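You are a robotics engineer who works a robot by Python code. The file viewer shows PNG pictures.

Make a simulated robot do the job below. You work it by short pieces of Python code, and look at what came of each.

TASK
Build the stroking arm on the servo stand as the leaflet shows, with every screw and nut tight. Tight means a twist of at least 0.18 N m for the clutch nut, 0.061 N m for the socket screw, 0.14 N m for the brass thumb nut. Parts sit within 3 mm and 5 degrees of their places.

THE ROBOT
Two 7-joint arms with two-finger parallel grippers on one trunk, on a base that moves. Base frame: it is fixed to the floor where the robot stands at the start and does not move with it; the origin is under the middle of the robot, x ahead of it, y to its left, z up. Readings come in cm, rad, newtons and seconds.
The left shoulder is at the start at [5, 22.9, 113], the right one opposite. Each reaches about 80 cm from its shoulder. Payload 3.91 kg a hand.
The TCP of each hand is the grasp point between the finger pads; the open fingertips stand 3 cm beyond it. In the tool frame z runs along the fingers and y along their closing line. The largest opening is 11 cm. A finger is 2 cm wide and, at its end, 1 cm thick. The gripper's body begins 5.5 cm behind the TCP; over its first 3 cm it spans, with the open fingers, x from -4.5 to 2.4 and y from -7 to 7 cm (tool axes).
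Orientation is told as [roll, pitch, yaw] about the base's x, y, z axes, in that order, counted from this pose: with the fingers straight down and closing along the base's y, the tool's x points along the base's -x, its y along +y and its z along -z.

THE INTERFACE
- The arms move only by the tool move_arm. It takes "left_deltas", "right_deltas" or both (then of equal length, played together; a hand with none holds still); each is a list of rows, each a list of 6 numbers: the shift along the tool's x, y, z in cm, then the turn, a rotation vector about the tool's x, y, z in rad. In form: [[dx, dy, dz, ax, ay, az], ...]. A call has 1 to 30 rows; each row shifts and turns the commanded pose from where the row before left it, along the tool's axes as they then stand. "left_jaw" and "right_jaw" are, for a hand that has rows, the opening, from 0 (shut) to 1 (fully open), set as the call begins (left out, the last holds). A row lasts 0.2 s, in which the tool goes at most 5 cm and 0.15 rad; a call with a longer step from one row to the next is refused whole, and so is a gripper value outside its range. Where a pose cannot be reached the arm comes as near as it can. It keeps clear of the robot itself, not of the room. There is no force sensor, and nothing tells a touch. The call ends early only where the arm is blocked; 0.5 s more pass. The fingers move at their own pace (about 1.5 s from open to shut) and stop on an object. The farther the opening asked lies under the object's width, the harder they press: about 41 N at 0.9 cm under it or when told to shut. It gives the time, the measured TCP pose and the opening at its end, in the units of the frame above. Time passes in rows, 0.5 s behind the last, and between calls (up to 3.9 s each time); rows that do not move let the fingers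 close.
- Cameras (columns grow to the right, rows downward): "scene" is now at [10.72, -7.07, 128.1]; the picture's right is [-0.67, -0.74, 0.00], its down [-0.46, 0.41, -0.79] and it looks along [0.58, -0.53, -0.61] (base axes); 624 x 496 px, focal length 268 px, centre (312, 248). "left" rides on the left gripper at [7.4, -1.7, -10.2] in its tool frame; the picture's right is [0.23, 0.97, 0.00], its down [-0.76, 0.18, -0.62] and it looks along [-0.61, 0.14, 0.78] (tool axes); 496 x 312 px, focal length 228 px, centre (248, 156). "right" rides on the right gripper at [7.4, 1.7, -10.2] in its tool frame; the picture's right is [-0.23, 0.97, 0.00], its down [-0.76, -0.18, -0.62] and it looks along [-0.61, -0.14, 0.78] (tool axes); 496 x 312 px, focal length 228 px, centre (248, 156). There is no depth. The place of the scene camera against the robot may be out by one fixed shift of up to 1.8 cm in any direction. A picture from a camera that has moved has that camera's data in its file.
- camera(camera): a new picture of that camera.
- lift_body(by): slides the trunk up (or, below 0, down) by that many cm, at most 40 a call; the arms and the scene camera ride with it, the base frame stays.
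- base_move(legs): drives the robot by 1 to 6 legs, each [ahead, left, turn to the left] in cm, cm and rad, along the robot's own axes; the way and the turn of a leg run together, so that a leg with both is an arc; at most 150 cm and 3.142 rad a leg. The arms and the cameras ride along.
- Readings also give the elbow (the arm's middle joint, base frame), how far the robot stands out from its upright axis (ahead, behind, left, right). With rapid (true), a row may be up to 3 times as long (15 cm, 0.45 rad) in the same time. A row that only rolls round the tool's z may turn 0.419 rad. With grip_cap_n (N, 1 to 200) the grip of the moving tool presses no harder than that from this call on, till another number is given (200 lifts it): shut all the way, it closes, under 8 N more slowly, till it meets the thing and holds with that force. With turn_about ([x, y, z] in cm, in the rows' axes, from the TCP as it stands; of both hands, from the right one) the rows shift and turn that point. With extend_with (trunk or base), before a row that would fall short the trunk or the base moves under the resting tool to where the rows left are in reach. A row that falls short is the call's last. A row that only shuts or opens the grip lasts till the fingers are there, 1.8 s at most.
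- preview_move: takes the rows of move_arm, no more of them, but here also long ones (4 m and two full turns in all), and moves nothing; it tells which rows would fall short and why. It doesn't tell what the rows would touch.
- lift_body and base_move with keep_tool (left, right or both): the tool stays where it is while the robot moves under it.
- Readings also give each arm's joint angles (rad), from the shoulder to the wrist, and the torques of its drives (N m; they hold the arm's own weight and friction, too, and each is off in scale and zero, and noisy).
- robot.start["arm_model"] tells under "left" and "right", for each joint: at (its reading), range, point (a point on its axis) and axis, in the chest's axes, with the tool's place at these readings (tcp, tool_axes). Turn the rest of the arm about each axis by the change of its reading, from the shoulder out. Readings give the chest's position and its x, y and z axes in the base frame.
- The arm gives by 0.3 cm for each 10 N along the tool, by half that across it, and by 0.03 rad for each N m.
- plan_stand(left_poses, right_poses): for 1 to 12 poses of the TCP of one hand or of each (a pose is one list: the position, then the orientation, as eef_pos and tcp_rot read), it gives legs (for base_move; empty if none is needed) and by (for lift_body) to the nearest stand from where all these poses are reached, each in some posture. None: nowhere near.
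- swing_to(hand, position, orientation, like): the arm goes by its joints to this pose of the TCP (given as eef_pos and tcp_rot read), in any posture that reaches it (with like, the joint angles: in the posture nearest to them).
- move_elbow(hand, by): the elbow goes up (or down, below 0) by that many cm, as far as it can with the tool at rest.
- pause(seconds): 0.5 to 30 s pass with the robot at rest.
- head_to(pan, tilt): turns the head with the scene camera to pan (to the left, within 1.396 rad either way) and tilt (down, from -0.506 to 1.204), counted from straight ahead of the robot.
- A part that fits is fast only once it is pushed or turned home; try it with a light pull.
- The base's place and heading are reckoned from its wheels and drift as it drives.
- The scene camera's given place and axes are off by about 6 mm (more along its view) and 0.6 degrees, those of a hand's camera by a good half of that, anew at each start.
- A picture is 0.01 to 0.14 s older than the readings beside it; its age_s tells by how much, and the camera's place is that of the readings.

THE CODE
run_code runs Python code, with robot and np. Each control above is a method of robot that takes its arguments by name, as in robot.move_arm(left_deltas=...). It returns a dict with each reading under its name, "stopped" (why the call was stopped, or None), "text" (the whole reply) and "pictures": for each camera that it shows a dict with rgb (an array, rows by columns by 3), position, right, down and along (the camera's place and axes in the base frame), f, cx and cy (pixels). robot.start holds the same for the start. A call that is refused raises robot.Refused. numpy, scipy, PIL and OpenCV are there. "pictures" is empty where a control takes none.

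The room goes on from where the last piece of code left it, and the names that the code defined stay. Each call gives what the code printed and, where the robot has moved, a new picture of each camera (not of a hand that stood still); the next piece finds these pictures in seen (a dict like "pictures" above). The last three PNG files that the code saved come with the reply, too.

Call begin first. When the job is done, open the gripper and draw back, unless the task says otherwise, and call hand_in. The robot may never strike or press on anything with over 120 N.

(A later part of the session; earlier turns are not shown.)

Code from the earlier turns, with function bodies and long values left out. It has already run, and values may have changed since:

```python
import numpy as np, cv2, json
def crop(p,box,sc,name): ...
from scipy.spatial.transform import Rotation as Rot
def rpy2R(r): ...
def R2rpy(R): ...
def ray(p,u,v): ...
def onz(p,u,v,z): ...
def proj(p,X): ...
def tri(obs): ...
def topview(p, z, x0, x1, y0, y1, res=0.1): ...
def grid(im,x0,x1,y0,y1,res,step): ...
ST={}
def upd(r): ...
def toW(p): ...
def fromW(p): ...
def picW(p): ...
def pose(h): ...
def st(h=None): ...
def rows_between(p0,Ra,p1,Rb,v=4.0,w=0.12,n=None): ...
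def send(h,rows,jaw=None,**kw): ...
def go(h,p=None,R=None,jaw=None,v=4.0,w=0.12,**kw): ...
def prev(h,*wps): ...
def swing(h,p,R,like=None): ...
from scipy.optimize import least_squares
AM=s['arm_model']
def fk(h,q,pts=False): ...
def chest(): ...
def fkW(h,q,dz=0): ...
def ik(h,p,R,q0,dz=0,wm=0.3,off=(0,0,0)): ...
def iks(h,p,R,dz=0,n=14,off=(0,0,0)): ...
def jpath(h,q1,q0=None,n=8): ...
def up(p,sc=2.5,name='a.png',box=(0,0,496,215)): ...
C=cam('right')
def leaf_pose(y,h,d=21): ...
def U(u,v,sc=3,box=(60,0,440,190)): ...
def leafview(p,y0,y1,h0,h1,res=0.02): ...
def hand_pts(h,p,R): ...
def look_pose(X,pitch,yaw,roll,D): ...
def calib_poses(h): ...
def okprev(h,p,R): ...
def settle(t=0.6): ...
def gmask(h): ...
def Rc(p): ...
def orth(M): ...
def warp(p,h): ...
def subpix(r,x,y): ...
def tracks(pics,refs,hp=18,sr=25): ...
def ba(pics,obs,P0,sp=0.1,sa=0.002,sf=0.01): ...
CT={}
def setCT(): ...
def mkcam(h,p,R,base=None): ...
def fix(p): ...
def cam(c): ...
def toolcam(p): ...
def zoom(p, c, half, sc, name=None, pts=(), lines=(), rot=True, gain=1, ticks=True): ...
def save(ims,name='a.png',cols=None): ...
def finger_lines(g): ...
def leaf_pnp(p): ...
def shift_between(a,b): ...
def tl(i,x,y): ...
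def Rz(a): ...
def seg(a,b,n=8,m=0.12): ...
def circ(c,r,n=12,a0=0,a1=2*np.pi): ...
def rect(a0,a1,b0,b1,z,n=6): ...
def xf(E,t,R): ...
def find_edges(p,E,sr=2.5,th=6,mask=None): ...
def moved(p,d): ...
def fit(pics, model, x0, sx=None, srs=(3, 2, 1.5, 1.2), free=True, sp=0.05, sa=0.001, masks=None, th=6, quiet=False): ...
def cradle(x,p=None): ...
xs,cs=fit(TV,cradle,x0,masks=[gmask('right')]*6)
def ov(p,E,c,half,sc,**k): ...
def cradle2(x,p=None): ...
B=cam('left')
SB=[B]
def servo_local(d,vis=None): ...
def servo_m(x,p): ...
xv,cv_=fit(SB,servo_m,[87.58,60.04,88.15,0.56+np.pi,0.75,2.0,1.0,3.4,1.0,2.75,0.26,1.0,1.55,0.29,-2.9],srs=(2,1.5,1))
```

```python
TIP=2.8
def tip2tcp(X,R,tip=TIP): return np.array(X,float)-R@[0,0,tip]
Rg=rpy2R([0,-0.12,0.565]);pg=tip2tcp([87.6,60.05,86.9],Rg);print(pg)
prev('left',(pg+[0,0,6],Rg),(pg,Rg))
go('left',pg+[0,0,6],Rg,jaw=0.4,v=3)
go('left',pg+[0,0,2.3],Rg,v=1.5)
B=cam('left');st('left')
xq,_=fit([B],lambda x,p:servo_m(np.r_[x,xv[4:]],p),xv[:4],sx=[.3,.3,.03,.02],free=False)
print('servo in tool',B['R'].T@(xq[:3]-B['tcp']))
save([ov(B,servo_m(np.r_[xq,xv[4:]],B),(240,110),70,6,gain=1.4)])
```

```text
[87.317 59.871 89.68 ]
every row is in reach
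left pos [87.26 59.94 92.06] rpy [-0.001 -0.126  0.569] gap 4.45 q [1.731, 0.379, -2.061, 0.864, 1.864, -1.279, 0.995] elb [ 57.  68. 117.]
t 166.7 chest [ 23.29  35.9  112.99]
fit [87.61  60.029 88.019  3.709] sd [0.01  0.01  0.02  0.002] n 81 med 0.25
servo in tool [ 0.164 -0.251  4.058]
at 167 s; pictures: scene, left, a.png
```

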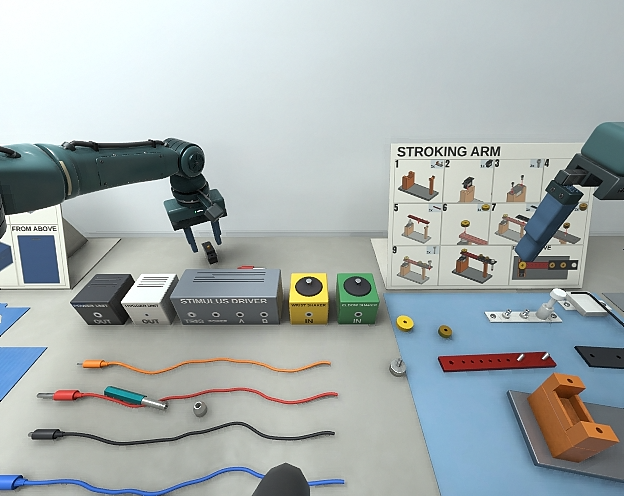

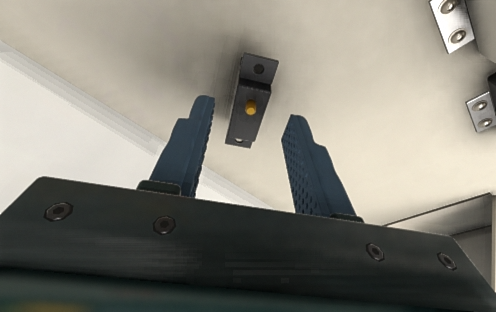

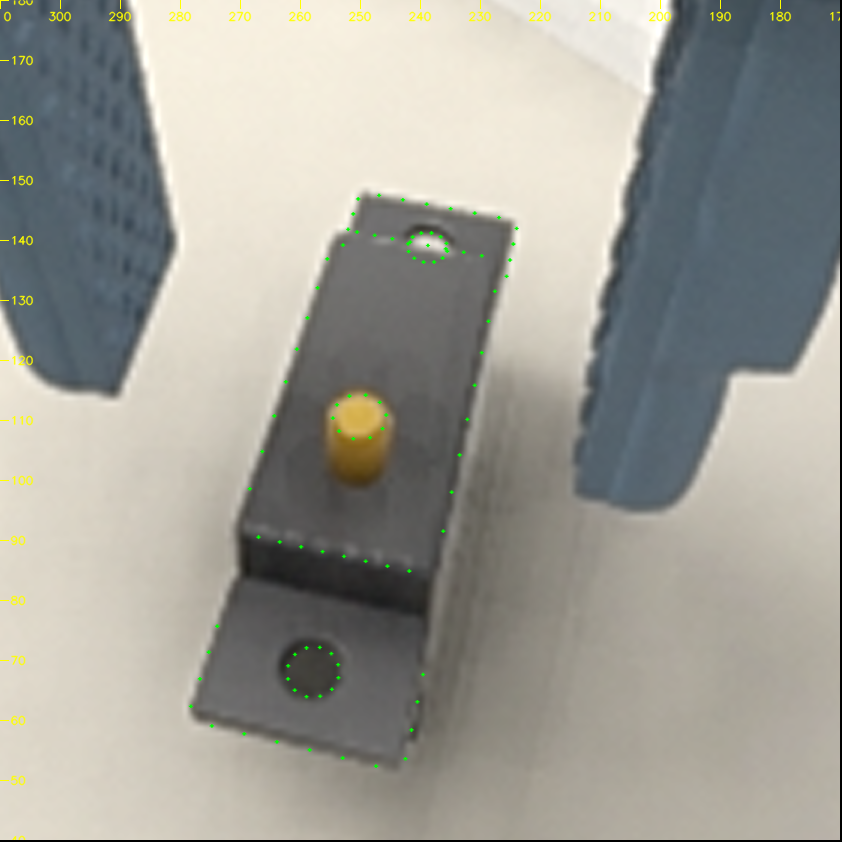

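```python
def rel(h,dW=(0,0,0),n=1,jaw=None,**kw):
    p,R=pose(h);d=R.T@np.array(dW,float)/n
    return send(h,[list(d)+[0,0,0]]*n,jaw,**kw)
def grip(h,jaw,cap=None):
    kw={} if cap is None else dict(grip_cap_n=cap)
    r=send(h,[[0]*6],jaw,**kw);return ST[h+'_finger_gap']
rel('left',np.array([0,0,-2.3])+Rg@[0,-0.12,0],n=3)
print(grip('left',0,30));st('left')
B0=cam('left')
rel('left',[0,0,3],n=3);B1=cam('left')
go('left',pose('left')[0]+[-4,0,11],v=3);B2=cam('left');st('left')
save([zoom(b,(245,125),80,3,gain=1.4) for b in(B0,B1,B2)])
```

```text
1.93
left pos [87.44 60.   89.66] rpy [-0.001 -0.126  0.569] gap 1.93 q [1.702, 0.358, -2.101, 0.84, 1.89, -1.234, 0.988] elb [ 58.  68. 116.]
t 169.3 chest [ 23.1   35.88 112.78]
left pos [ 83.41  59.78 103.82] rpy [-0.002 -0.126  0.568] gap 1.93 q [2.0, 0.482, -2.068, 1.107, 1.927, -1.438, 1.087] elb [ 54.  71. 124.]
t 171.6 chest [ 23.33  35.98 112.9 ]
at 172 s; pictures: scene, left, a.png
```

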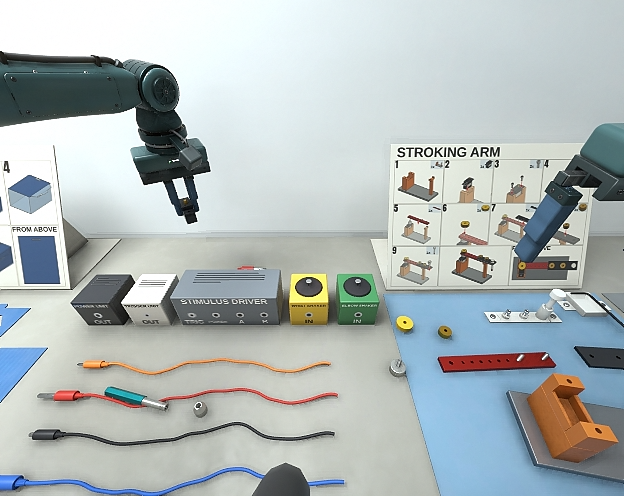

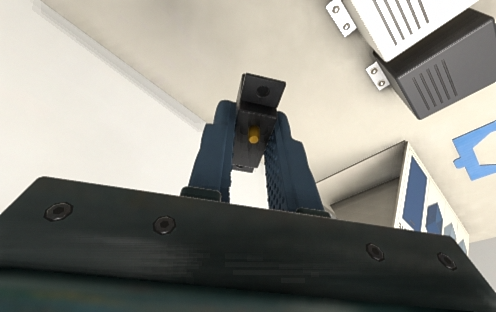

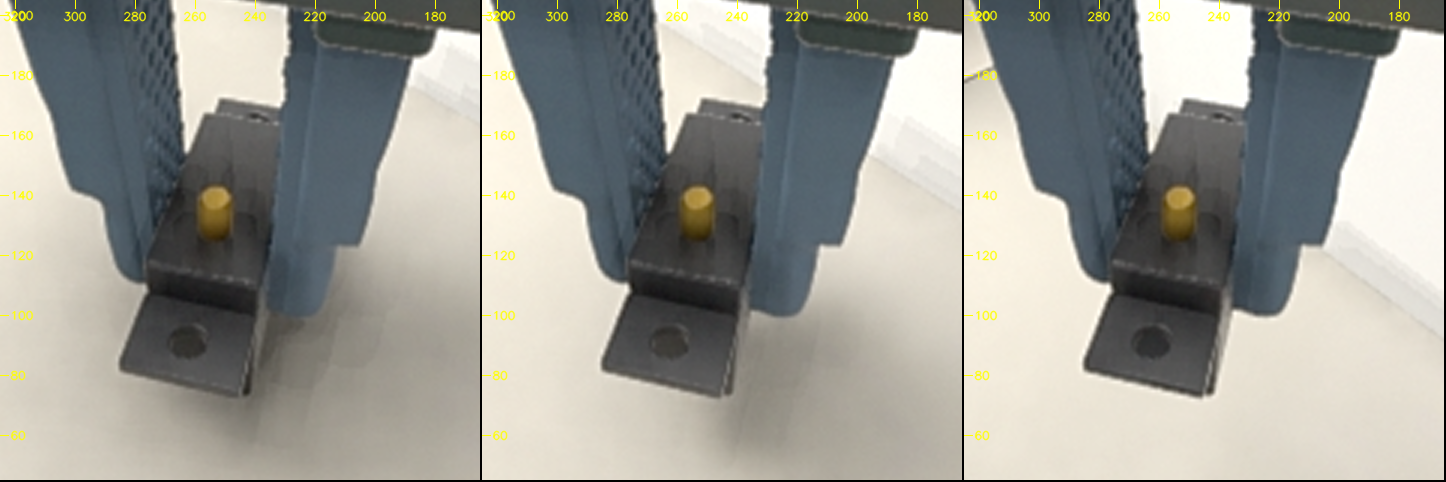

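```python
Rserv=Rg.T@Rz(3.707)   # servo axes in tool
go('left',[62,62,109],[0,-0.12,0.0],v=3)
upd(robot.base_move(legs=[[-7,0,0],[0,-36,0]]));st()
TV2=[]
for p,r_ in (([52,-10,106],[0,0,0]),([52,4,101],[0,0,0]),([53,2,101],[0,0,1.0]),([53,7,101],[0,0,-1.0])):
    go('right',p,r_,v=3);TV2.append(cam('right'))
def stand_m(x,p=None): return cradle(np.r_[x[:4],xs[4:]])
save([ov(c,stand_m(xs),proj(c,xs[:3]-[0,0,1.5]),60,4) for c in TV2[1:]],cols=3)
```

```text
left pos [ 54.98  26.62 108.8 ] rpy [ 0.001 -0.12   0.001] gap 1.93 q [2.382, 1.058, -2.014, 2.058, 1.937, -1.576, 0.927] elb [ 33.  50. 125.]
right pos [ 51.75 -29.24 111.9 ] rpy [-0.006 -0.094 -0.003] gap 10.99 q [2.567, 1.168, -2.08, 2.072, -1.127, 1.716, -2.29] elb [ 30. -50. 124.]
t 178.2 chest [ 16.34   0.45 112.88]
go: off by [ 0.24 -0.19 -0.03] 0.004
at 188 s; pictures: scene, right, left, a.png
```

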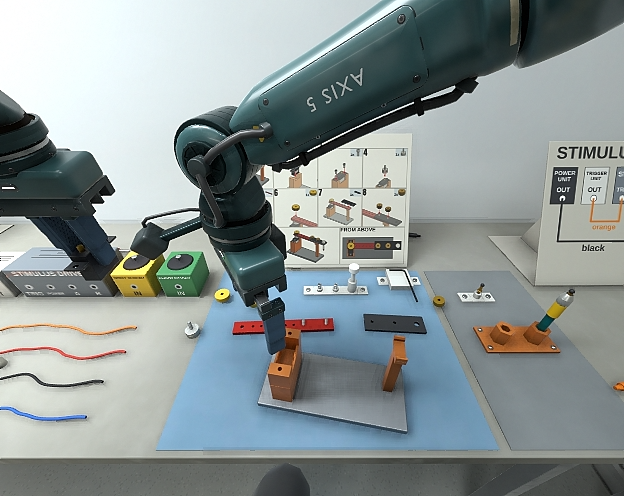

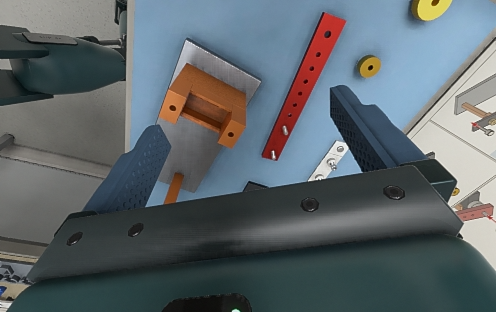

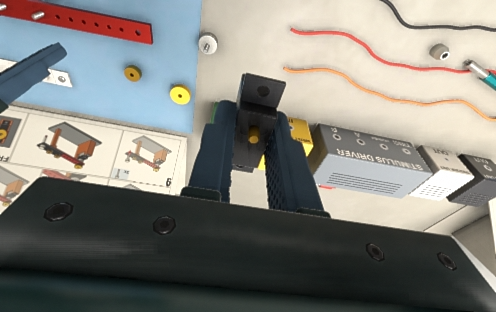

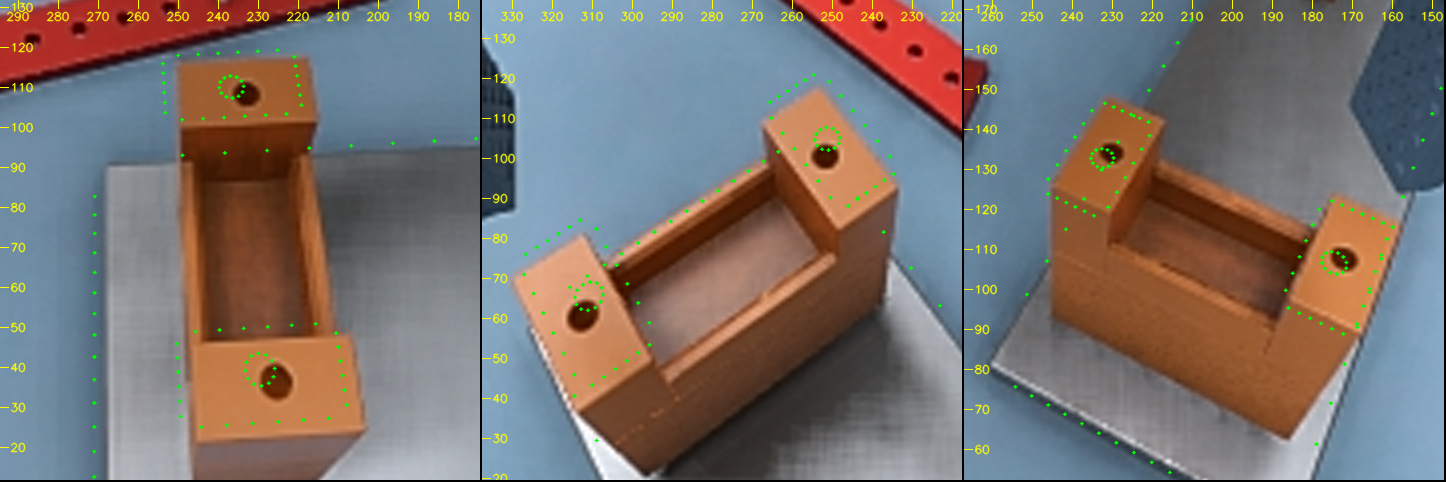

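```python
S,_=fit(TV2,stand_m,xs[:4]+[-0.15,-0.3,0,0],sx=[1,1,0.1,0.05],masks=[gmask('right')]*4)
def SW(a,b=None,c=None):
    v=np.array(a if b is None else [a,b,c],float);return S[:3]+v@Rz(S[3]).T
def WS(X): return (np.array(X)-S[:3])@Rz(S[3])
B=cam('left');tB=toolcam(B)
def sv_t(x,p):
    E=servo_local(xv[4:]);E=E[np.abs(E[:,0])>1.2] 
    E=np.vstack([E,circ([1.0,0,1.697],0.25,10)])
    return xf(E,x[:3],Rot.from_rotvec(x[3:6]).as_matrix()@Rserv)
xh,_=fit([tB],sv_t,[-0.14,-0.1,1.67,0,0,0],sx=[.2,.1,.08,.01,.03,.01],free=False,srs=(2,1.5,1))
save([ov(tB,sv_t(xh,0),(250,120),60,6,gain=1.6)])
def obs_pose(h,X,az,el,dist,uv=(250,60)):
    t=mkcam(h,np.zeros(3),np.eye(3));o,d=ray(t,*uv)
    D=np.array([np.cos(el)*np.cos(az),np.cos(el)*np.sin(az),-np.sin(el)])
    f=lambda a:rpy2R([0,a[0],a[1]])@d-D
    a=least_squares(f,[-0.7,az]).x;R=rpy2R([0,a[0],a[1]])
    return np.array(X)-D*dist-R@o,R
po,Ro=obs_pose('right',SW(0,0,0.5),S[3]+np.pi/2-0.15,0.38,26);print(po,R2rpy(Ro),hand_pts('right',po,Ro).round(1))
print(ik('right',po,Ro,ST['right_joint angles']))
Rh=Rot.from_rotvec(xh[3:]).as_matrix()@Rserv
Rp=Rz(S[3])@Rh.T;pp=SW(0,0,0.25)-Rp@xh[:3];print(pp,R2rpy(Rp))
print(ik('left',pp,Rp,[1.8,0.3,-1.7,1.7,1.7,-1.4,-1.7]))
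```

```text
fit [50.401  3.353 93.767 -0.176] sd [0.026 0.026 0.027 0.001] n 374 med 0.16
fit [-0.078 -0.087  1.648  0.003  0.003  0.003] sd [0.019 0.01  0.029 0.006 0.004 0.003] n 61 med 0.3
[ 48.04   -7.825 103.359] [ 0.    -0.918  1.303] [[ 41.8  -4.3 100.7]
 [ 42.1  -3.1 102.3]
 [ 55.3  -8.  100.7]
 [ 55.6  -6.8 102.3]
 [ 40.9  -7.5 110.3]
 [ 54.4 -11.3 110.3]
 [ 39.7 -11.6 104.8]
 [ 53.2 -15.3 104.8]
 [ 42.3 -20.  100.9]]
(array([ 1.851,  1.143, -1.772,  2.513, -1.571,  0.606, -3.002]), np.float64(4.707115288522461), np.float64(4.440892098500626e-16))
[50.663  3.223 95.643] [ 0.003 -0.123  2.968]
(array([ 1.765,  0.362, -1.718,  1.942,  1.836, -1.456, -1.775]), np.float64(0.0003122958290517168), np.float64(0.5512713771986328))
at 188 s; pictures: a.png
```

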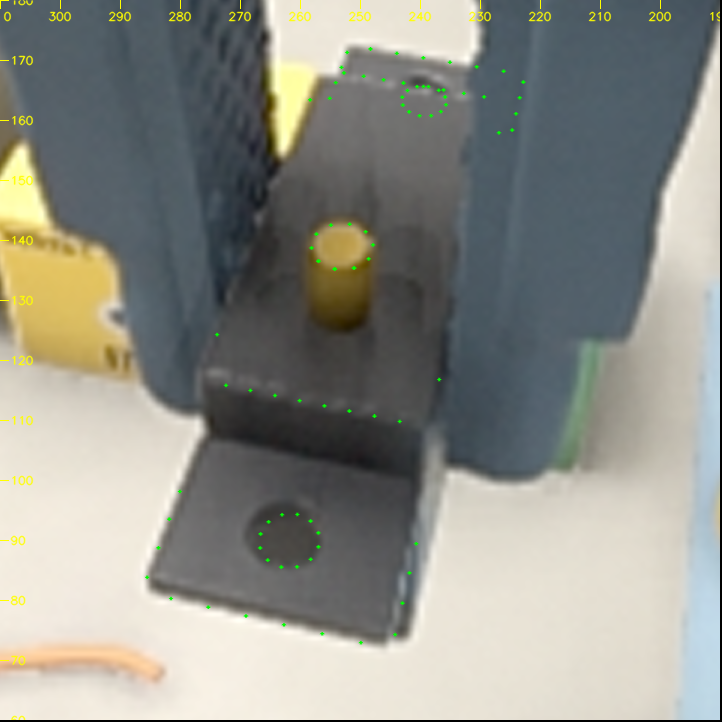

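```python
CT['left'][0][1]+=0.08;CT['right'][0][1]-=0.05;xh[1]+=0.08
from scipy.spatial.transform import Rotation
def rod(a,t):
    K=np.array([[0,-a[2],a[1]],[a[2],0,-a[0]],[-a[1],a[0],0]]);return np.eye(3)+np.sin(t)*K+(1-np.cos(t))*K@K
AX={h:(np.array(AM[h]['axis'])/np.linalg.norm(AM[h]['axis'],axis=1)[:,None],np.array(AM[h]['point']),np.array(AM[h]['at']),np.array(AM[h]['tcp']),np.array(AM[h]['tool_axes']).T,np.array(AM[h]['range'])) for h in AM}
def fkj(h,q):
    ax,pt,at,tc,ta,_=AX[h];R=np.eye(3);t=np.zeros(3);P=[];A=[]
    for i in range(7):
        P.append(R@pt[i]+t);A.append(R@ax[i]);Ri=rod(ax[i],q[i]-at[i]);t=t+R@(pt[i]-Ri@pt[i]);R=R@Ri
    return R@tc+t,R@ta,np.array(P),np.array(A)
def ik(h,p,R,q0,dz=0,off=(0,0,0),n=40):
    if np.ndim(R)==1: R=rpy2R(R)
    c,Rc_=chest();p=Rc_.T@(np.array(p,float)-off-c-[0,0,dz]);R=Rc_.T@R;lim=AX[h][5];mid=lim.mean(1);hw=(lim[:,1]-lim[:,0])/2
    q=np.clip(np.array(q0,float),lim[:,0],lim[:,1])
    for i in range(n):
        a,B,P,A=fkj(h,q);e=np.r_[(p-a)/30,Rot.from_matrix(R@B.T).as_rotvec()]
        J=np.vstack([np.cross(A,a-P).T/30,A.T]);Ji=J.T@np.linalg.inv(J@J.T+1e-4*np.eye(6))
        dq=Ji@e+(np.eye(7)-Ji@J)@(-0.3*((q-mid)/hw)**5/hw)*(i<n-6)
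        q=np.clip(q+dq/max(1,abs(dq).max()/0.3),lim[:,0],lim[:,1])
    return q,np.linalg.norm(e)*30,np.minimum(q-lim[:,0],lim[:,1]-q).min()
for az in(0.6,0.9,1.2,1.5):
    for el in(0.35,0.55):
        po,Ro=obs_pose('right',SW(0,0,0.5),az,el,26);q,e,m=ik('right',po,Ro,ST['right_joint angles']);print(az,el,po.round(0),q.round(2),round(e,2),round(m,2))
for az in(1.4,1.8,2.2):
    for el in(0.35,0.55):
        po,Ro=obs_pose('right',SW(0,0,0.5),az,el,26);q,e,m=ik('right',po,Ro,[1.8,0.8,-1.7,2,1.6,-1,0]);print('A',az,el,po.round(0),q.round(2),round(e,2),round(m,2))
```

```text
0.6 0.35 [ 42.  -4. 103.] [ 2.31  0.81 -1.96  2.51 -2.36  1.16 -1.29] 24.39 0.0
0.6 0.55 [ 43.  -3. 105.] [ 2.2   0.62 -1.68  2.51 -1.9   1.16 -1.51] 9.6 0.0
0.9 0.35 [ 44.  -7. 103.] [ 2.06  1.25 -1.96  2.51 -2.2   0.75 -2.16] 17.97 0.0
0.9 0.55 [ 45.  -5. 105.] [ 2.1   0.92 -1.73  2.51 -1.79  0.9  -2.17] 6.86 0.0
1.2 0.35 [ 47.  -8. 103.] [ 2.76  0.83 -2.57  2.51 -2.44 -0.05 -2.02] 10.87 0.0
1.2 0.55 [ 48.  -6. 105.] [ 1.9   1.03 -1.63  2.47 -1.46  0.84 -2.91] 0.0 0.04
1.5 0.35 [ 51.  -8. 103.] [ 2.59  0.77 -2.57  2.29 -2.86 -0.47 -1.75] 7.39 0.0
1.5 0.55 [ 51.  -6. 105.] [ 1.1   0.81 -0.79  2.24 -1.39  1.37 -3.  ] 11.09 0.0
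A 1.4 0.35 [ 50.  -8. 103.] [ 1.44  1.19 -1.38  2.37  1.93 -0.75 -0.42] 0.0 0.14
A 1.4 0.55 [ 50.  -6. 105.] [ 1.63  1.01 -1.39  2.32  1.86 -0.98 -0.16] 0.0 0.2
A 1.8 0.35 [ 54.  -8. 103.] [ 1.3   0.93 -1.2   1.96  2.22 -1.16 -0.95] 0.0 0.55
A 1.8 0.55 [ 54.  -6. 105.] [ 1.52  0.83 -1.3   1.98  2.12 -1.23 -0.74] 0.0 0.54
A 2.2 0.35 [ 58.  -5. 103.] [ 1.36  0.6  -1.22  1.52  2.31 -1.55 -1.29] 0.0 0.46
A 2.2 0.55 [ 57.  -4. 105.] [ 1.53  0.58 -1.32  1.61  2.24 -1.52 -1.17] 0.0 0.49
at 188 s; pictures: none, as the robot has not moved
```

```python
go('right',[53,0,108],[0,0,-0.3]);go('right',[62,-22,116],[0,-0.9,0.8]);st('right')
q0=np.array(ST['right_joint angles']);q1=q0+[0,0,0,0,np.pi,-2*q0[5],np.pi]
q1,e,m=ik('right',[62,-22,116],[0,-0.9,0.8],q1);print(q1,e,m);jpath('right',q1)
```

```text
go: off by [-0.32  0.8  -0.3 ] 0.054
right pos [ 61.68 -21.2  115.7 ] rpy [ 0.03  -0.864  0.742] gap 10.99 q [1.724, 1.253, -1.229, 2.063, -1.363, 1.11, -3.016] elb [ 33. -51. 116.]
t 193.2 chest [ 16.34   0.52 113.05]
[ 1.657  1.273 -1.15   2.045  1.808 -1.102  0.038] 4.0617855286334095e-14 0.4685859790859701
[ 62. -21. 115.] [ 0.03 -0.86  0.74] elb [ 33. -51. 115.]
[ 59. -15. 121.] [ 1.15 -0.6  -0.17] elb [ 33. -51. 115.]
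[ 58. -14. 129.] [ 1.64  0.17 -0.35] elb [ 32. -51. 115.]
[ 61. -17. 134.] [2.25 0.97 0.05] elb [ 32. -51. 115.]
[ 65. -21. 135.] [-2.25  0.92  1.69] elb [ 32. -51. 115.]
[ 68. -24. 130.] [-1.69  0.1   2.03] elb [ 32. -51. 115.]
[ 68. -24. 123.] [-1.21 -0.68  1.83] elb [ 32. -51. 115.]
[ 62. -22. 116.] [-0.  -0.9  0.8] elb [ 32. -51. 115.]
at 193 s; pictures: scene, right
```

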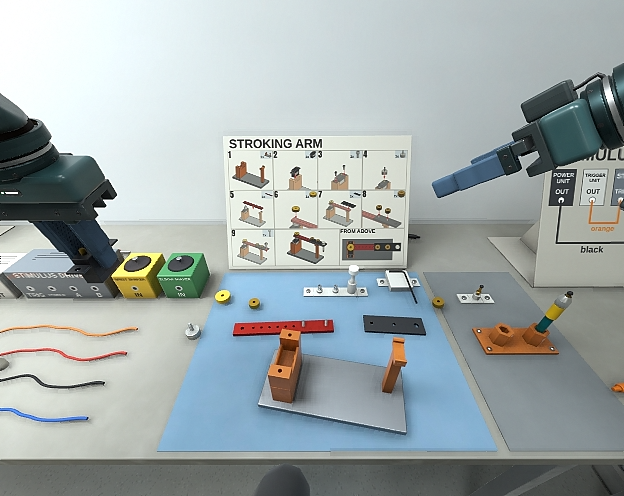

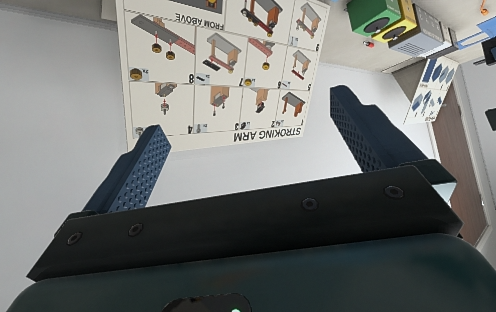

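```python
qm=q1.copy();qm[5]=-0.6;p_,R_,_=fkW('right',qm);print(p_)
swing('right',p_,R_,like=qm);st('right')
go('right',[56,-25,112],[0,-0.7,1.4]);st('right')
def path(h,wps,v=4,w=0.12,jaw=None,**kw):
    p0,Ra=pose(h);rows=[]
    for p,R in wps:
        if np.ndim(R)==1: R=rpy2R(R)
        p=np.array(p,float);rows+=rows_between(p0,Ra,p,R,v,w);p0,Ra=p,R
    r=send(h,rows,jaw,**kw);p1,R1=pose(h)
    e=np.linalg.norm(p1-p0);a=np.linalg.norm(Rot.from_matrix(R1.T@Ra).as_rotvec())
    if e>0.35 or a>0.03: print('path: off by',(p1-p0).round(2),round(a,3))
    return r
Rp=Rz(S[3])@Rh.T;pp=SW(0,0,0.25)-Rp@xh[:3]
path('left',[([54,16,107],[0,-0.12,-1.1]),([52,8,106],[0,-0.12,-2.2]),(pp+[0,0,8],Rp)]);st('left')
```

```text
[ 64.428 -19.001 124.614]
right pos [ 64.38 -19.09 124.57] rpy [ 0.057 -1.405  0.761] gap 10.99 q [1.531, 1.26, -1.018, 2.053, 1.766, -0.625, 0.054] elb [ 33. -52. 114.]
t 197.8 chest [ 16.22   0.55 113.44]
right pos [ 55.99 -24.9  112.04] rpy [ 0.006 -0.698  1.398] gap 10.99 q [1.45, 1.295, -0.986, 1.925, 2.168, -1.48, -0.658] elb [ 32. -52. 113.]
t 199.9 chest [ 16.23   0.57 113.44]
left pos [ 50.55   3.21 103.56] rpy [ 0.006 -0.123  2.966] gap 1.93 q [1.864, 0.372, -1.595, 1.902, 1.979, -1.583, -1.792] elb [ 50.  33. 122.]
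t 206.4 chest [ 16.21   0.48 113.69]
at 206 s; pictures: scene, right, left
```

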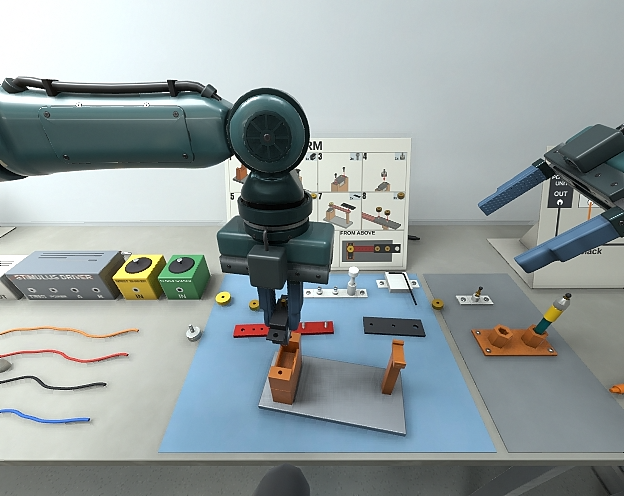

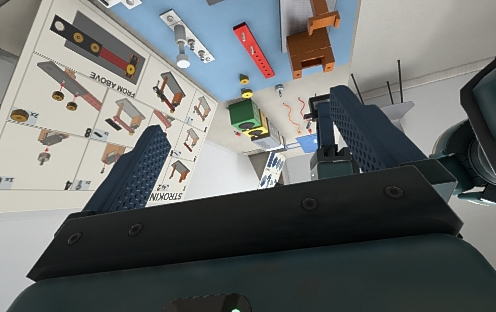

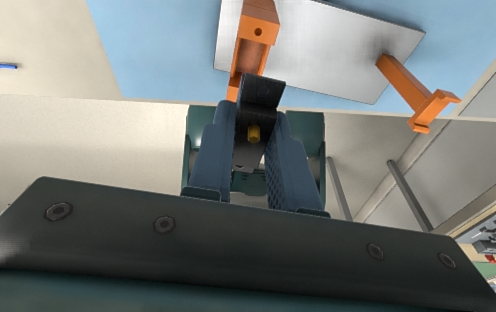

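```python
po,Ro=obs_pose('right',SW(0,0,0.5),1.7,0.42,28,(250,70));print(po,hand_pts('right',po,Ro).min(0))
print(okprev('right',po,Ro))
go('right',po,Ro,v=3)
go('left',pp+[0,0,3.2],Rp,v=2)
def look():
    global B,C
    B=cam('left');C=cam('right');return B,C
look();st()
def servo_full(p,t,R):
    E=servo_local(xv[4:]);c=R.T@(p['position']-t);s_=np.sign(c[1]);bz=-2.93
    E=np.vstack([E,seg([-2,s_,bz],[2,s_,bz],10),seg([2,s_,bz],[2,s_,-0.3],8),seg([-2,s_,bz],[-2,s_,-0.3],8)])
    return xf(E,t,R)
def hand2W(p,t,R): return p['tcp']+p['R']@t,p['R']@R
tw,Rw=hand2W(B,xh[:3],Rh)
save([ov(B,stand_m(S),proj(B,SW(0,0,0)),60,6,gain=1.3),ov(C,np.vstack([stand_m(S),servo_full(C,tw,Rw)]),proj(C,SW(0,0,1)),45,8,gain=1.3)])
```

```text
[ 53.214  -9.228 104.152] [ 45.782 -22.795 101.406]
(True, 'every row is in reach')
go: off by [ 0.23  0.29 -0.09] 0.004
left pos [50.67  3.36 98.78] rpy [ 0.005 -0.127  2.969] gap 1.93 q [1.787, 0.377, -1.644, 1.929, 1.885, -1.527, -1.782] elb [ 50.  33. 119.]
right pos [ 53.46  -8.98 104.08] rpy [-0.005 -0.84   1.77 ] gap 10.99 q [1.29, 0.965, -1.103, 2.053, 2.087, -1.21, -0.745] elb [ 40. -47. 109.]
t 209.1 chest [ 16.35   0.47 113.05]
at 209 s; pictures: scene, right, left, a.png
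```

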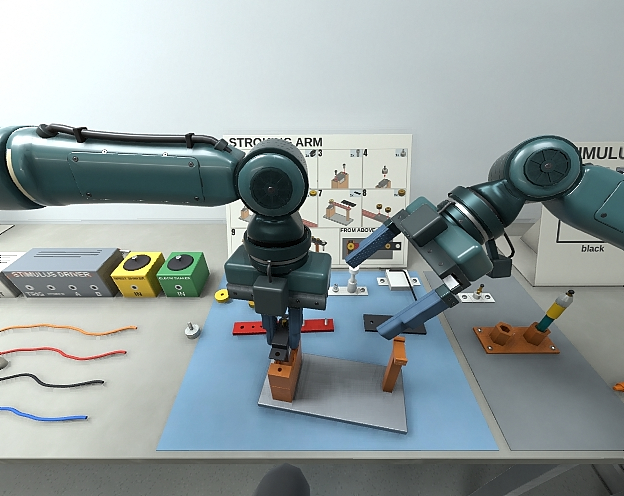

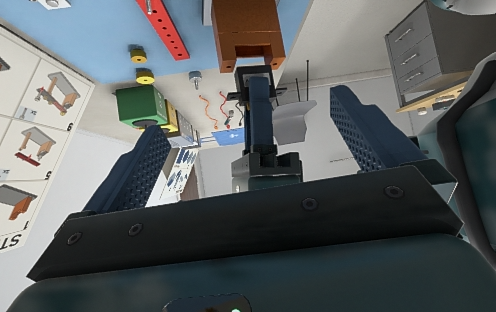

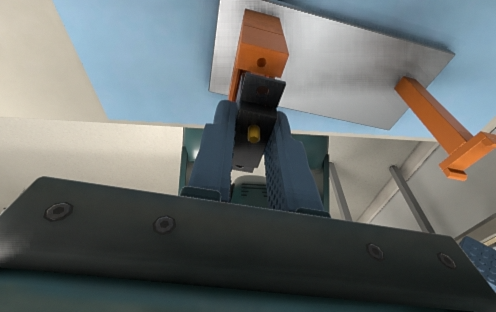

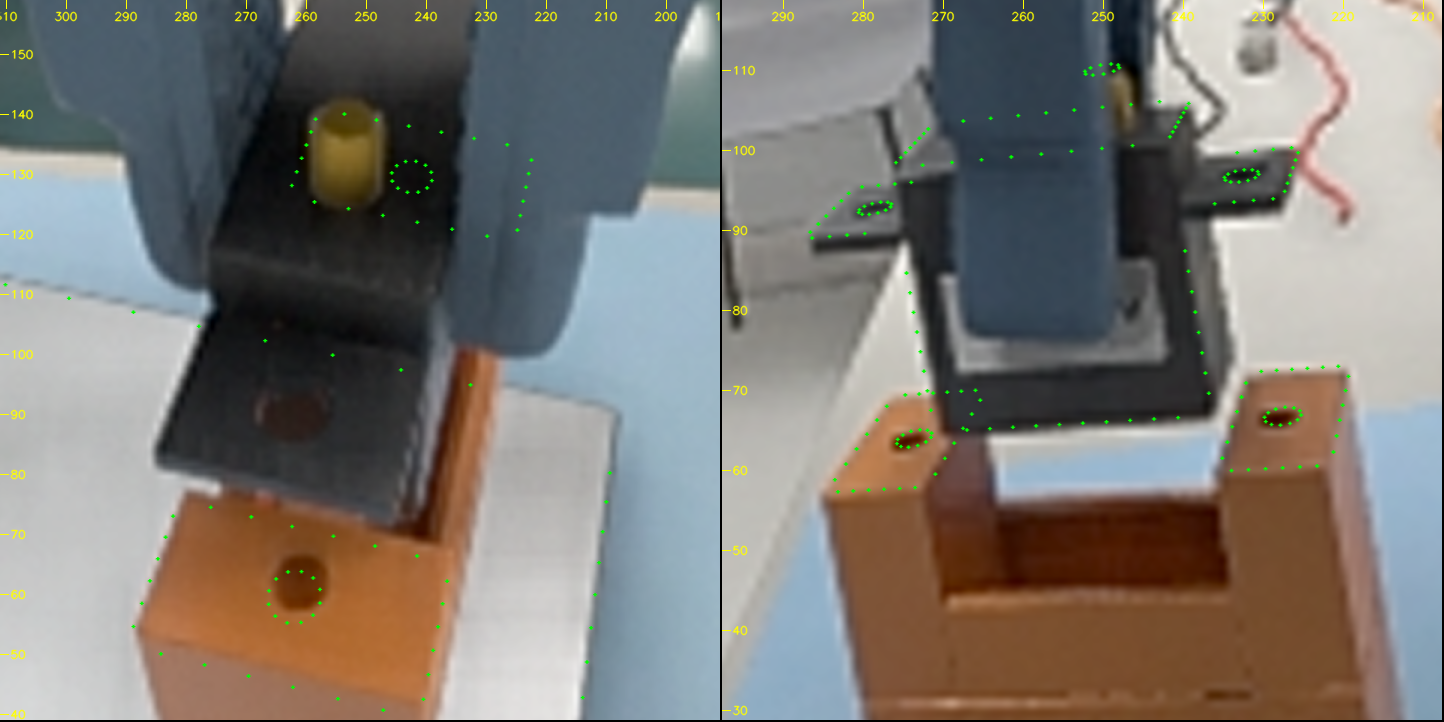

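```python
TIP=2.95
def polymask(polys,base=None):
    m=np.full((312,496),255,np.uint8) if base is None else base.copy()
    for P in polys: cv2.fillPoly(m,[np.array(P,np.int32)],0)
    return m
def boxmask(p,boxes,base=None,pad=2):
    m=np.zeros((312,496),np.uint8)
    for t,R,lo,hi in boxes:
        Cc=np.array([[a,b,c] for a in(lo[0],hi[0]) for b in(lo[1],hi[1]) for c in(lo[2],hi[2])])@R.T+t
        if ((Cc-p['position'])@p['along']).min()<0.5: continue
        cv2.fillConvexPoly(m,cv2.convexHull(np.round(proj(p,Cc)).astype(np.int32)),255)
    m=255-cv2.dilate(m,np.ones((2*pad+1,2*pad+1)))
    return m if base is None else m&base
def finger_boxes(p):
    g=p['gap']/2;return [(p['tcp'],p['R'],(-1,a,z0),(1,b,z1)) for z0,z1,t in((0,3,1.0),(-5.5,0.2,1.6)) for a,b in((g,g+t),(-g-t,-g))]
def bodymask(h):
    return polymask([[(0,312),(0,215),(62,210),(428,155),(470,170),(496,200),(496,312)]] if h=='right' else [[(0,312),(0,170),(35,170),(460,222),(496,222),(496,312)]])
def selfmask(p): return boxmask(p,finger_boxes(p),bodymask(p['cam']))
def reloc(p,model,mask=None,sp=0.1,sa=0.0015,srs=(3,2,1.3)):
    _,c=fit([p],lambda x,q:model(q),[0.],masks=[mask],sp=sp,sa=sa,srs=srs,quiet=True);c=c[0];return c
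def servo_boxes(t,R): return [(t,R,(-2,-1,-2.93),(2,1,0.88)),(t,R,(-3.45,-1,-0.25),(3.45,1,0))]
def measure_servo():
    look();tw,Rw=hand2W(B,xh[:3],Rh)
    B2=reloc(B,lambda q:stand_m(S),boxmask(B,servo_boxes(tw,Rw),selfmask(B)))
    tw,Rw=hand2W(B2,xh[:3],Rh);print('left view: servo',WS(tw),'rot',Rot.from_matrix(Rz(S[3]).T@Rw).as_rotvec())
    C2=reloc(C,lambda q:stand_m(S),boxmask(C,servo_boxes(tw,Rw)+finger_boxes(B2),selfmask(C)))
    x,_=fit([C2],lambda x,q:servo_full(q,tw+Rz(S[3])@x[:3],Rz(S[3])@Rot.from_rotvec([0,x[3],0]).as_matrix()@Rz(-S[3])@Rw),[0,0,0,0],sx=[.2,.03,.2,.02],free=False,masks=[boxmask(C2,finger_boxes(B2))],srs=(2,1.3,1))
    print('right view: servo',WS(tw)+x[:3],'tilt',x[3])
    save([ov(B2,stand_m(S),proj(B,SW(1,0,0)),60,6,gain=1.3),ov(C2,np.vstack([stand_m(S),servo_full(C,tw+Rz(S[3])@x[:3],Rw)]),proj(C,SW(0,0,0.5)),45,8,gain=1.3)])
    return WS(tw)+x[:3]
e=measure_servo()
```

```text
left view: servo [0.135 0.073 3.515] rot [-0.001  0.002  0.   ]
fit [-0.002 -0.    -0.03  -0.002] sd [0.016 0.029 0.014 0.003] n 73 med 0.35
right view: servo [0.133 0.073 3.485] tilt -0.002429628100977043
at 209 s; pictures: a.png
```

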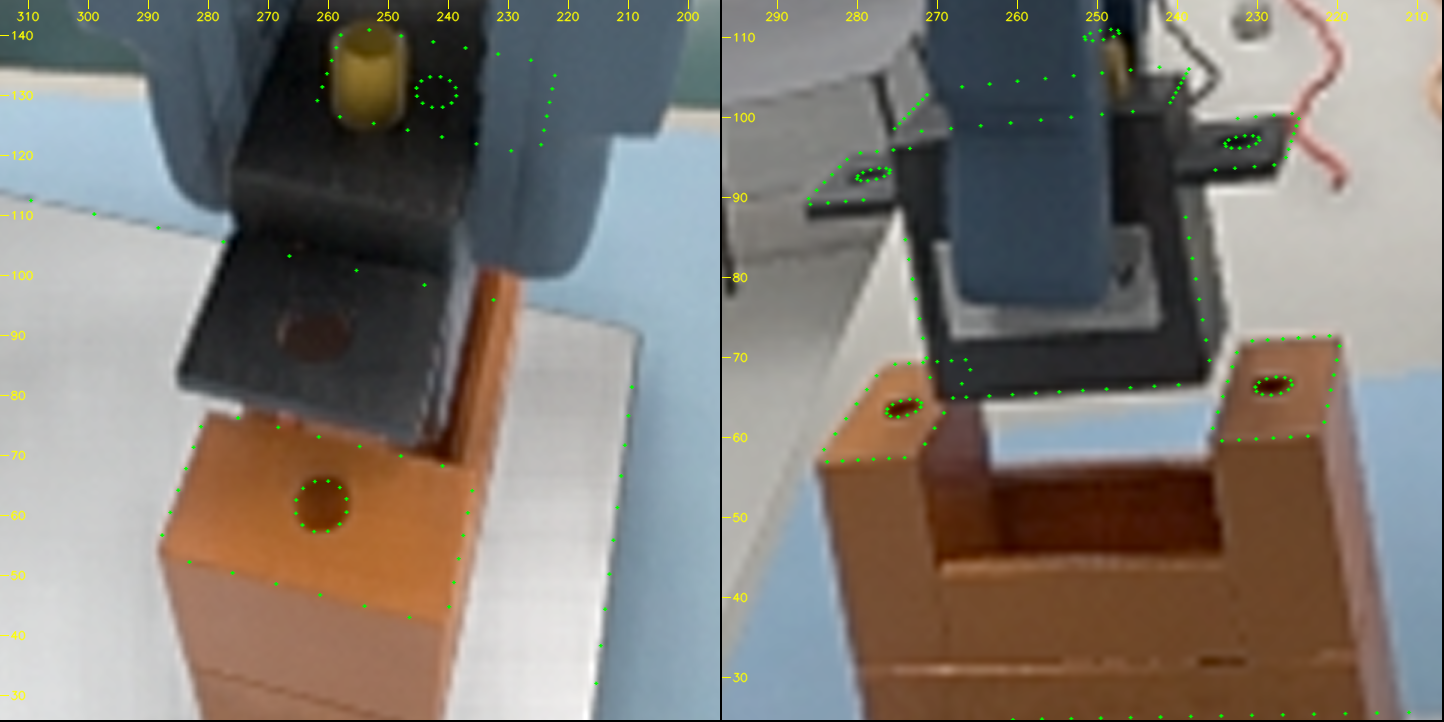

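```python
def relS(h,d,n=1,**k): return rel(h,Rz(S[3])@np.array(d,float),n,**k)
relS('left',[-e[0],-e[1],-0.35]);e=measure_servo();print(ST['left_joint torques'])
```

```text
left view: servo [-0.106  0.039  3.278] rot [-0.     0.003 -0.   ]
fit [-0.025 -0.003 -0.035 -0.005] sd [0.015 0.029 0.014 0.003] n 80 med 0.29
right view: servo [-0.131  0.037  3.242] tilt -0.0051195704882468695
[16.76, 1.54, 4.83, -0.42, 0.21, -0.01, 0.03]
at 210 s; pictures: scene, a.png
```

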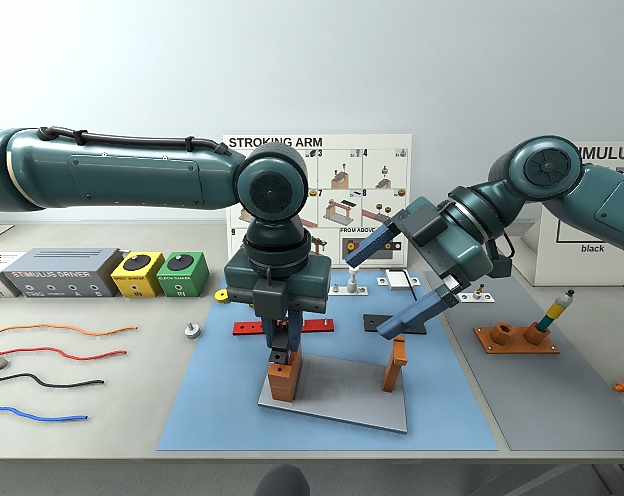

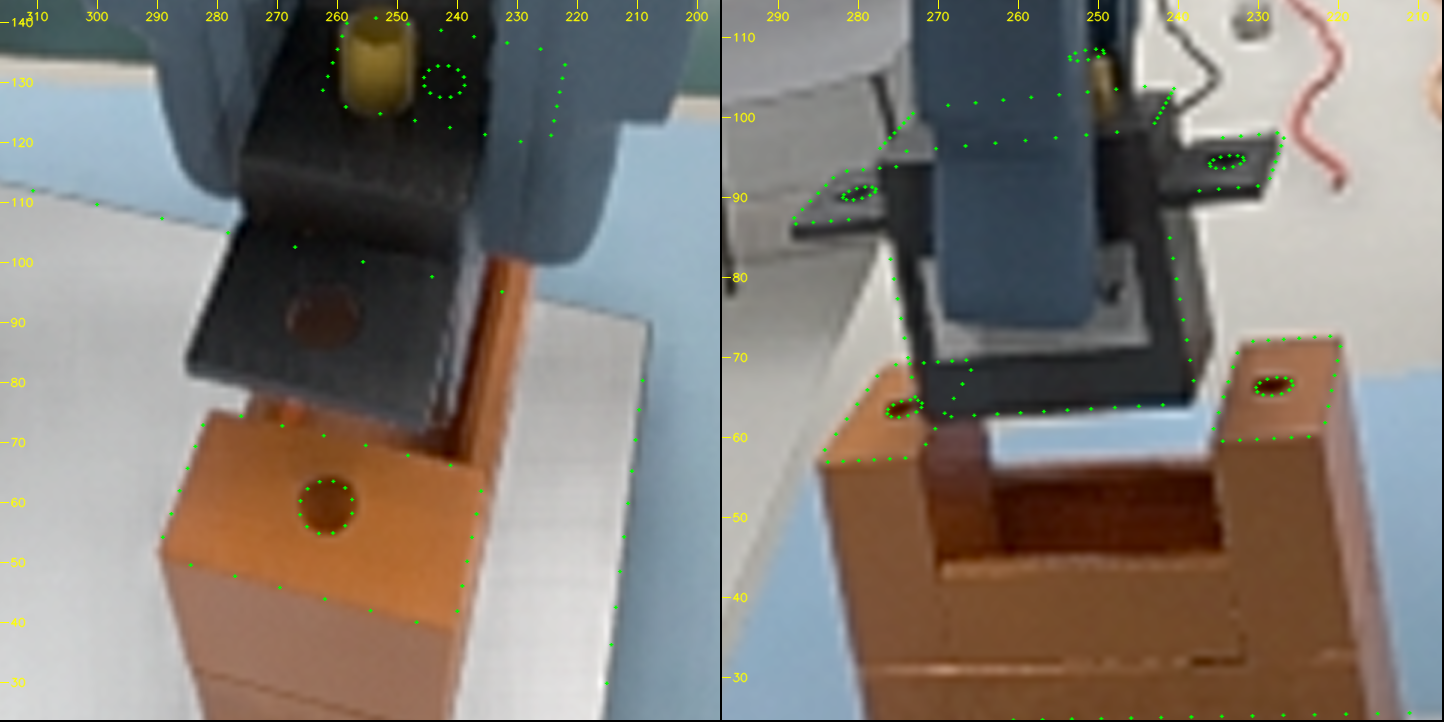

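```python
relS('left',[0,0,0.5]);cmd=np.array([0,0,0.]);LOG=[]
def ms():
    B=cam('left');C=cam('right');tw,Rw=hand2W(B,xh[:3],Rh)
    B2=reloc(B,lambda q:stand_m(S),boxmask(B,servo_boxes(tw,Rw),selfmask(B)))
    tw,Rw=hand2W(B2,xh[:3],Rh)
    C2=reloc(C,lambda q:stand_m(S),boxmask(C,servo_boxes(tw,Rw)+finger_boxes(B2),selfmask(C)))
    x,_=fit([C2],lambda x,q:servo_full(q,tw+Rz(S[3])@x[:3],Rw),[0,0,0],sx=[.2,.03,.2],free=False,masks=[boxmask(C2,finger_boxes(B2))],srs=(2,1.3,1),quiet=True)
    return WS(tw)+x[:3],WS(hand2W(B,xh[:3],Rh)[0])
m0,r0=ms();print(m0,r0)
for d in ['p',[0,0,0],[0,0,0],[.05,0,0],[.05,0,0],[.05,0,0],[.05,0,0],'p',[-.05,0,0],[-.05,0,0],[-.05,0,0],[0,.05,0],[0,.05,0],[0,.05,0],[0,-.05,0],[0,-.05,0],[0,-.05,0],[0,0,0.3],[0,0,-0.3]]:
    if d=='p': settle(2)
    else: relS('left',d);cmd+=d
    m,r_=ms();print(d,'cmd',cmd,'seen',m-m0,'err',m-m0-cmd,'read',r_-m0-cmd,ST['left_joint angles'])
```

```text
[-0.021  0.06   3.73 ] [-0.19   0.     3.685]
p cmd [0. 0. 0.] seen [-0.009  0.003 -0.027] err [-0.009  0.003 -0.027] read [-0.174 -0.063 -0.075] [1.791, 0.379, -1.639, 1.934, 1.888, -1.532, -1.778]
[0, 0, 0] cmd [0. 0. 0.] seen [-0.009  0.003 -0.028] err [-0.009  0.003 -0.028] read [-0.175 -0.059 -0.076] [1.791, 0.379, -1.639, 1.934, 1.888, -1.532, -1.778]
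[0, 0, 0] cmd [0. 0. 0.] seen [-0.008  0.006 -0.03 ] err [-0.008  0.006 -0.03 ] read [-0.17  -0.057 -0.076] [1.791, 0.379, -1.639, 1.934, 1.888, -1.532, -1.778]
[0.05, 0, 0] cmd [0.05 0.   0.  ] seen [-0.012  0.006 -0.028] err [-0.062  0.006 -0.028] read [-0.222 -0.051 -0.076] [1.791, 0.379, -1.639, 1.934, 1.888, -1.532, -1.778]
[0.05, 0, 0] cmd [0.1 0.  0. ] seen [0.084 0.031 0.049] err [-0.016  0.031  0.049] read [-0.097  0.09  -0.036] [1.808, 0.377, -1.655, 1.929, 1.904, -1.522, -1.785]
[0.05, 0, 0] cmd [0.15 0.   0.  ] seen [ 0.029  0.028 -0.014] err [-0.121  0.028 -0.014] read [-0.199  0.088 -0.072] [1.808, 0.377, -1.655, 1.932, 1.902, -1.52, -1.785]
[0.05, 0, 0] cmd [0.2 0.  0. ] seen [0.107 0.044 0.04 ] err [-0.093  0.044  0.04 ] read [-0.152  0.109  0.   ] [1.808, 0.377, -1.653, 1.927, 1.904, -1.522, -1.789]
p cmd [0.2 0.  0. ] seen [0.115 0.041 0.06 ] err [-0.085  0.041  0.06 ] read [-0.153  0.1    0.007] [1.808, 0.377, -1.653, 1.927, 1.904, -1.522, -1.787]
[-0.05, 0, 0] cmd [0.15 0.   0.  ] seen [ 0.061  0.029 -0.032] err [-0.089  0.029 -0.032] read [-0.196  0.084 -0.082] [1.806, 0.377, -1.653, 1.93, 1.902, -1.522, -1.784]
[-0.05, 0, 0] cmd [0.1 0.  0. ] seen [ 0.031  0.014 -0.002] err [-0.069  0.014 -0.002] read [-0.166  0.015 -0.105] [1.808, 0.377, -1.653, 1.932, 1.902, -1.522, -1.784]
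[-0.05, 0, 0] cmd [0.05 0.   0.  ] seen [0.033 0.018 0.004] err [-0.017  0.018  0.004] read [-0.105  0.015 -0.099] [1.808, 0.377, -1.653, 1.93, 1.902, -1.522, -1.785]
[0, 0.05, 0] cmd [0.05 0.05 0.  ] seen [ 0.05   0.024 -0.001] err [ 0.    -0.026 -0.001] read [-0.097 -0.028 -0.1  ] [1.808, 0.377, -1.653, 1.93, 1.902, -1.522, -1.785]
[0, 0.05, 0] cmd [0.05 0.1  0.  ] seen [0.038 0.121 0.07 ] err [-0.012  0.021  0.07 ] read [-0.199  0.092 -0.03 ] [1.808, 0.38, -1.651, 1.932, 1.904, -1.524, -1.785]
[0, 0.05, 0] cmd [0.05 0.15 0.  ] seen [ 0.025  0.127 -0.023] err [-0.025 -0.023 -0.023] read [-0.084  0.005 -0.002] [1.806, 0.38, -1.653, 1.934, 1.901, -1.522, -1.785]
[0, -0.05, 0] cmd [0.05 0.1  0.  ] seen [0.013 0.116 0.035] err [-0.037  0.016  0.035] read [-0.114 -0.044  0.04 ] [1.808, 0.38, -1.651, 1.934, 1.902, -1.524, -1.785]
[0, -0.05, 0] cmd [0.05 0.05 0.  ] seen [0.023 0.038 0.031] err [-0.027 -0.012  0.031] read [-0.087  0.015 -0.036] [1.808, 0.377, -1.651, 1.93, 1.902, -1.524, -1.784]
[0, -0.05, 0] cmd [0.05 0.   0.  ] seen [ 0.062 -0.07   0.022] err [ 0.012 -0.07   0.022] read [-0.017 -0.115 -0.028] [1.806, 0.374, -1.651, 1.929, 1.902, -1.522, -1.784]
[0, 0, 0.3] cmd [0.05 0.   0.3 ] seen [0.048 0.022 0.371] err [-0.002  0.022  0.071] read [-0.141  0.037  0.021] [1.812, 0.377, -1.644, 1.929, 1.909, -1.529, -1.785]
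[0, 0, -0.3] cmd [0.05 0.   0.  ] seen [0.042 0.035 0.053] err [-0.008  0.035  0.053] read [-0.112 -0.004  0.039] [1.806, 0.377, -1.649, 1.93, 1.902, -1.525, -1.784]
at 221 s; pictures: scene, left
```

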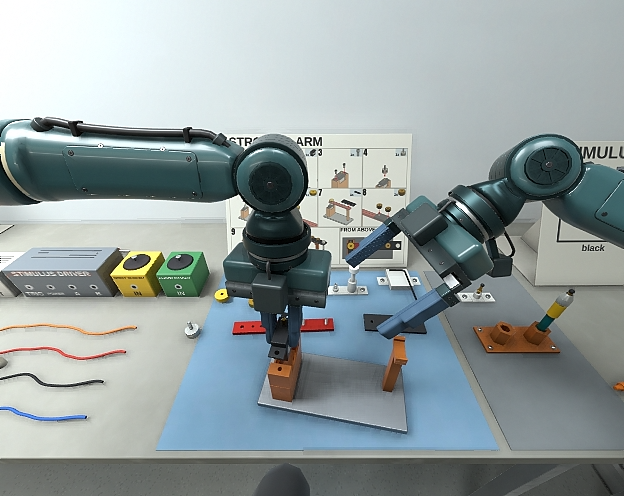

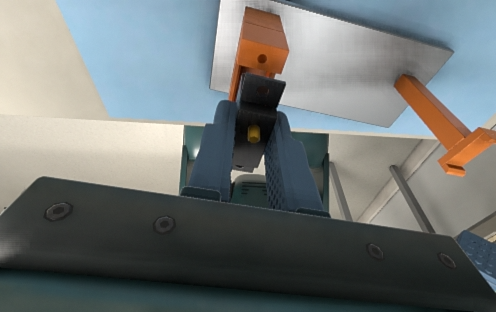

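```python
relS('left',[0.02,-0.075,-0.65]);m,_=ms();print(m)
for i in range(3):
    if max(abs(m[0]),abs(m[1]))<0.045: break
    relS('left',[-0.6*m[0],-0.6*m[1],0]);m,_=ms();print(m)
relS('left',[0,0,-0.4],n=2);m,_=ms();print(m,ST['left_joint torques'])
e=measure_servo()
```

```text
[ 0.046 -0.022  3.219]
[ 0.055 -0.018  3.205]
[-0.045  0.076  3.098]
[ 0.025 -0.059  3.124]
[ 0.002 -0.018  2.722] [17.03, 0.85, 4.82, -0.45, 0.19, -0.09, 0.0]
left view: servo [ 0.029 -0.021  2.743] rot [-0.001  0.002 -0.   ]
fit [-0.03   0.001 -0.017 -0.003] sd [0.014 0.028 0.014 0.003] n 74 med 0.22
right view: servo [-0.001 -0.02   2.726] tilt -0.002803732185282237
at 224 s; pictures: scene, left, a.png
```

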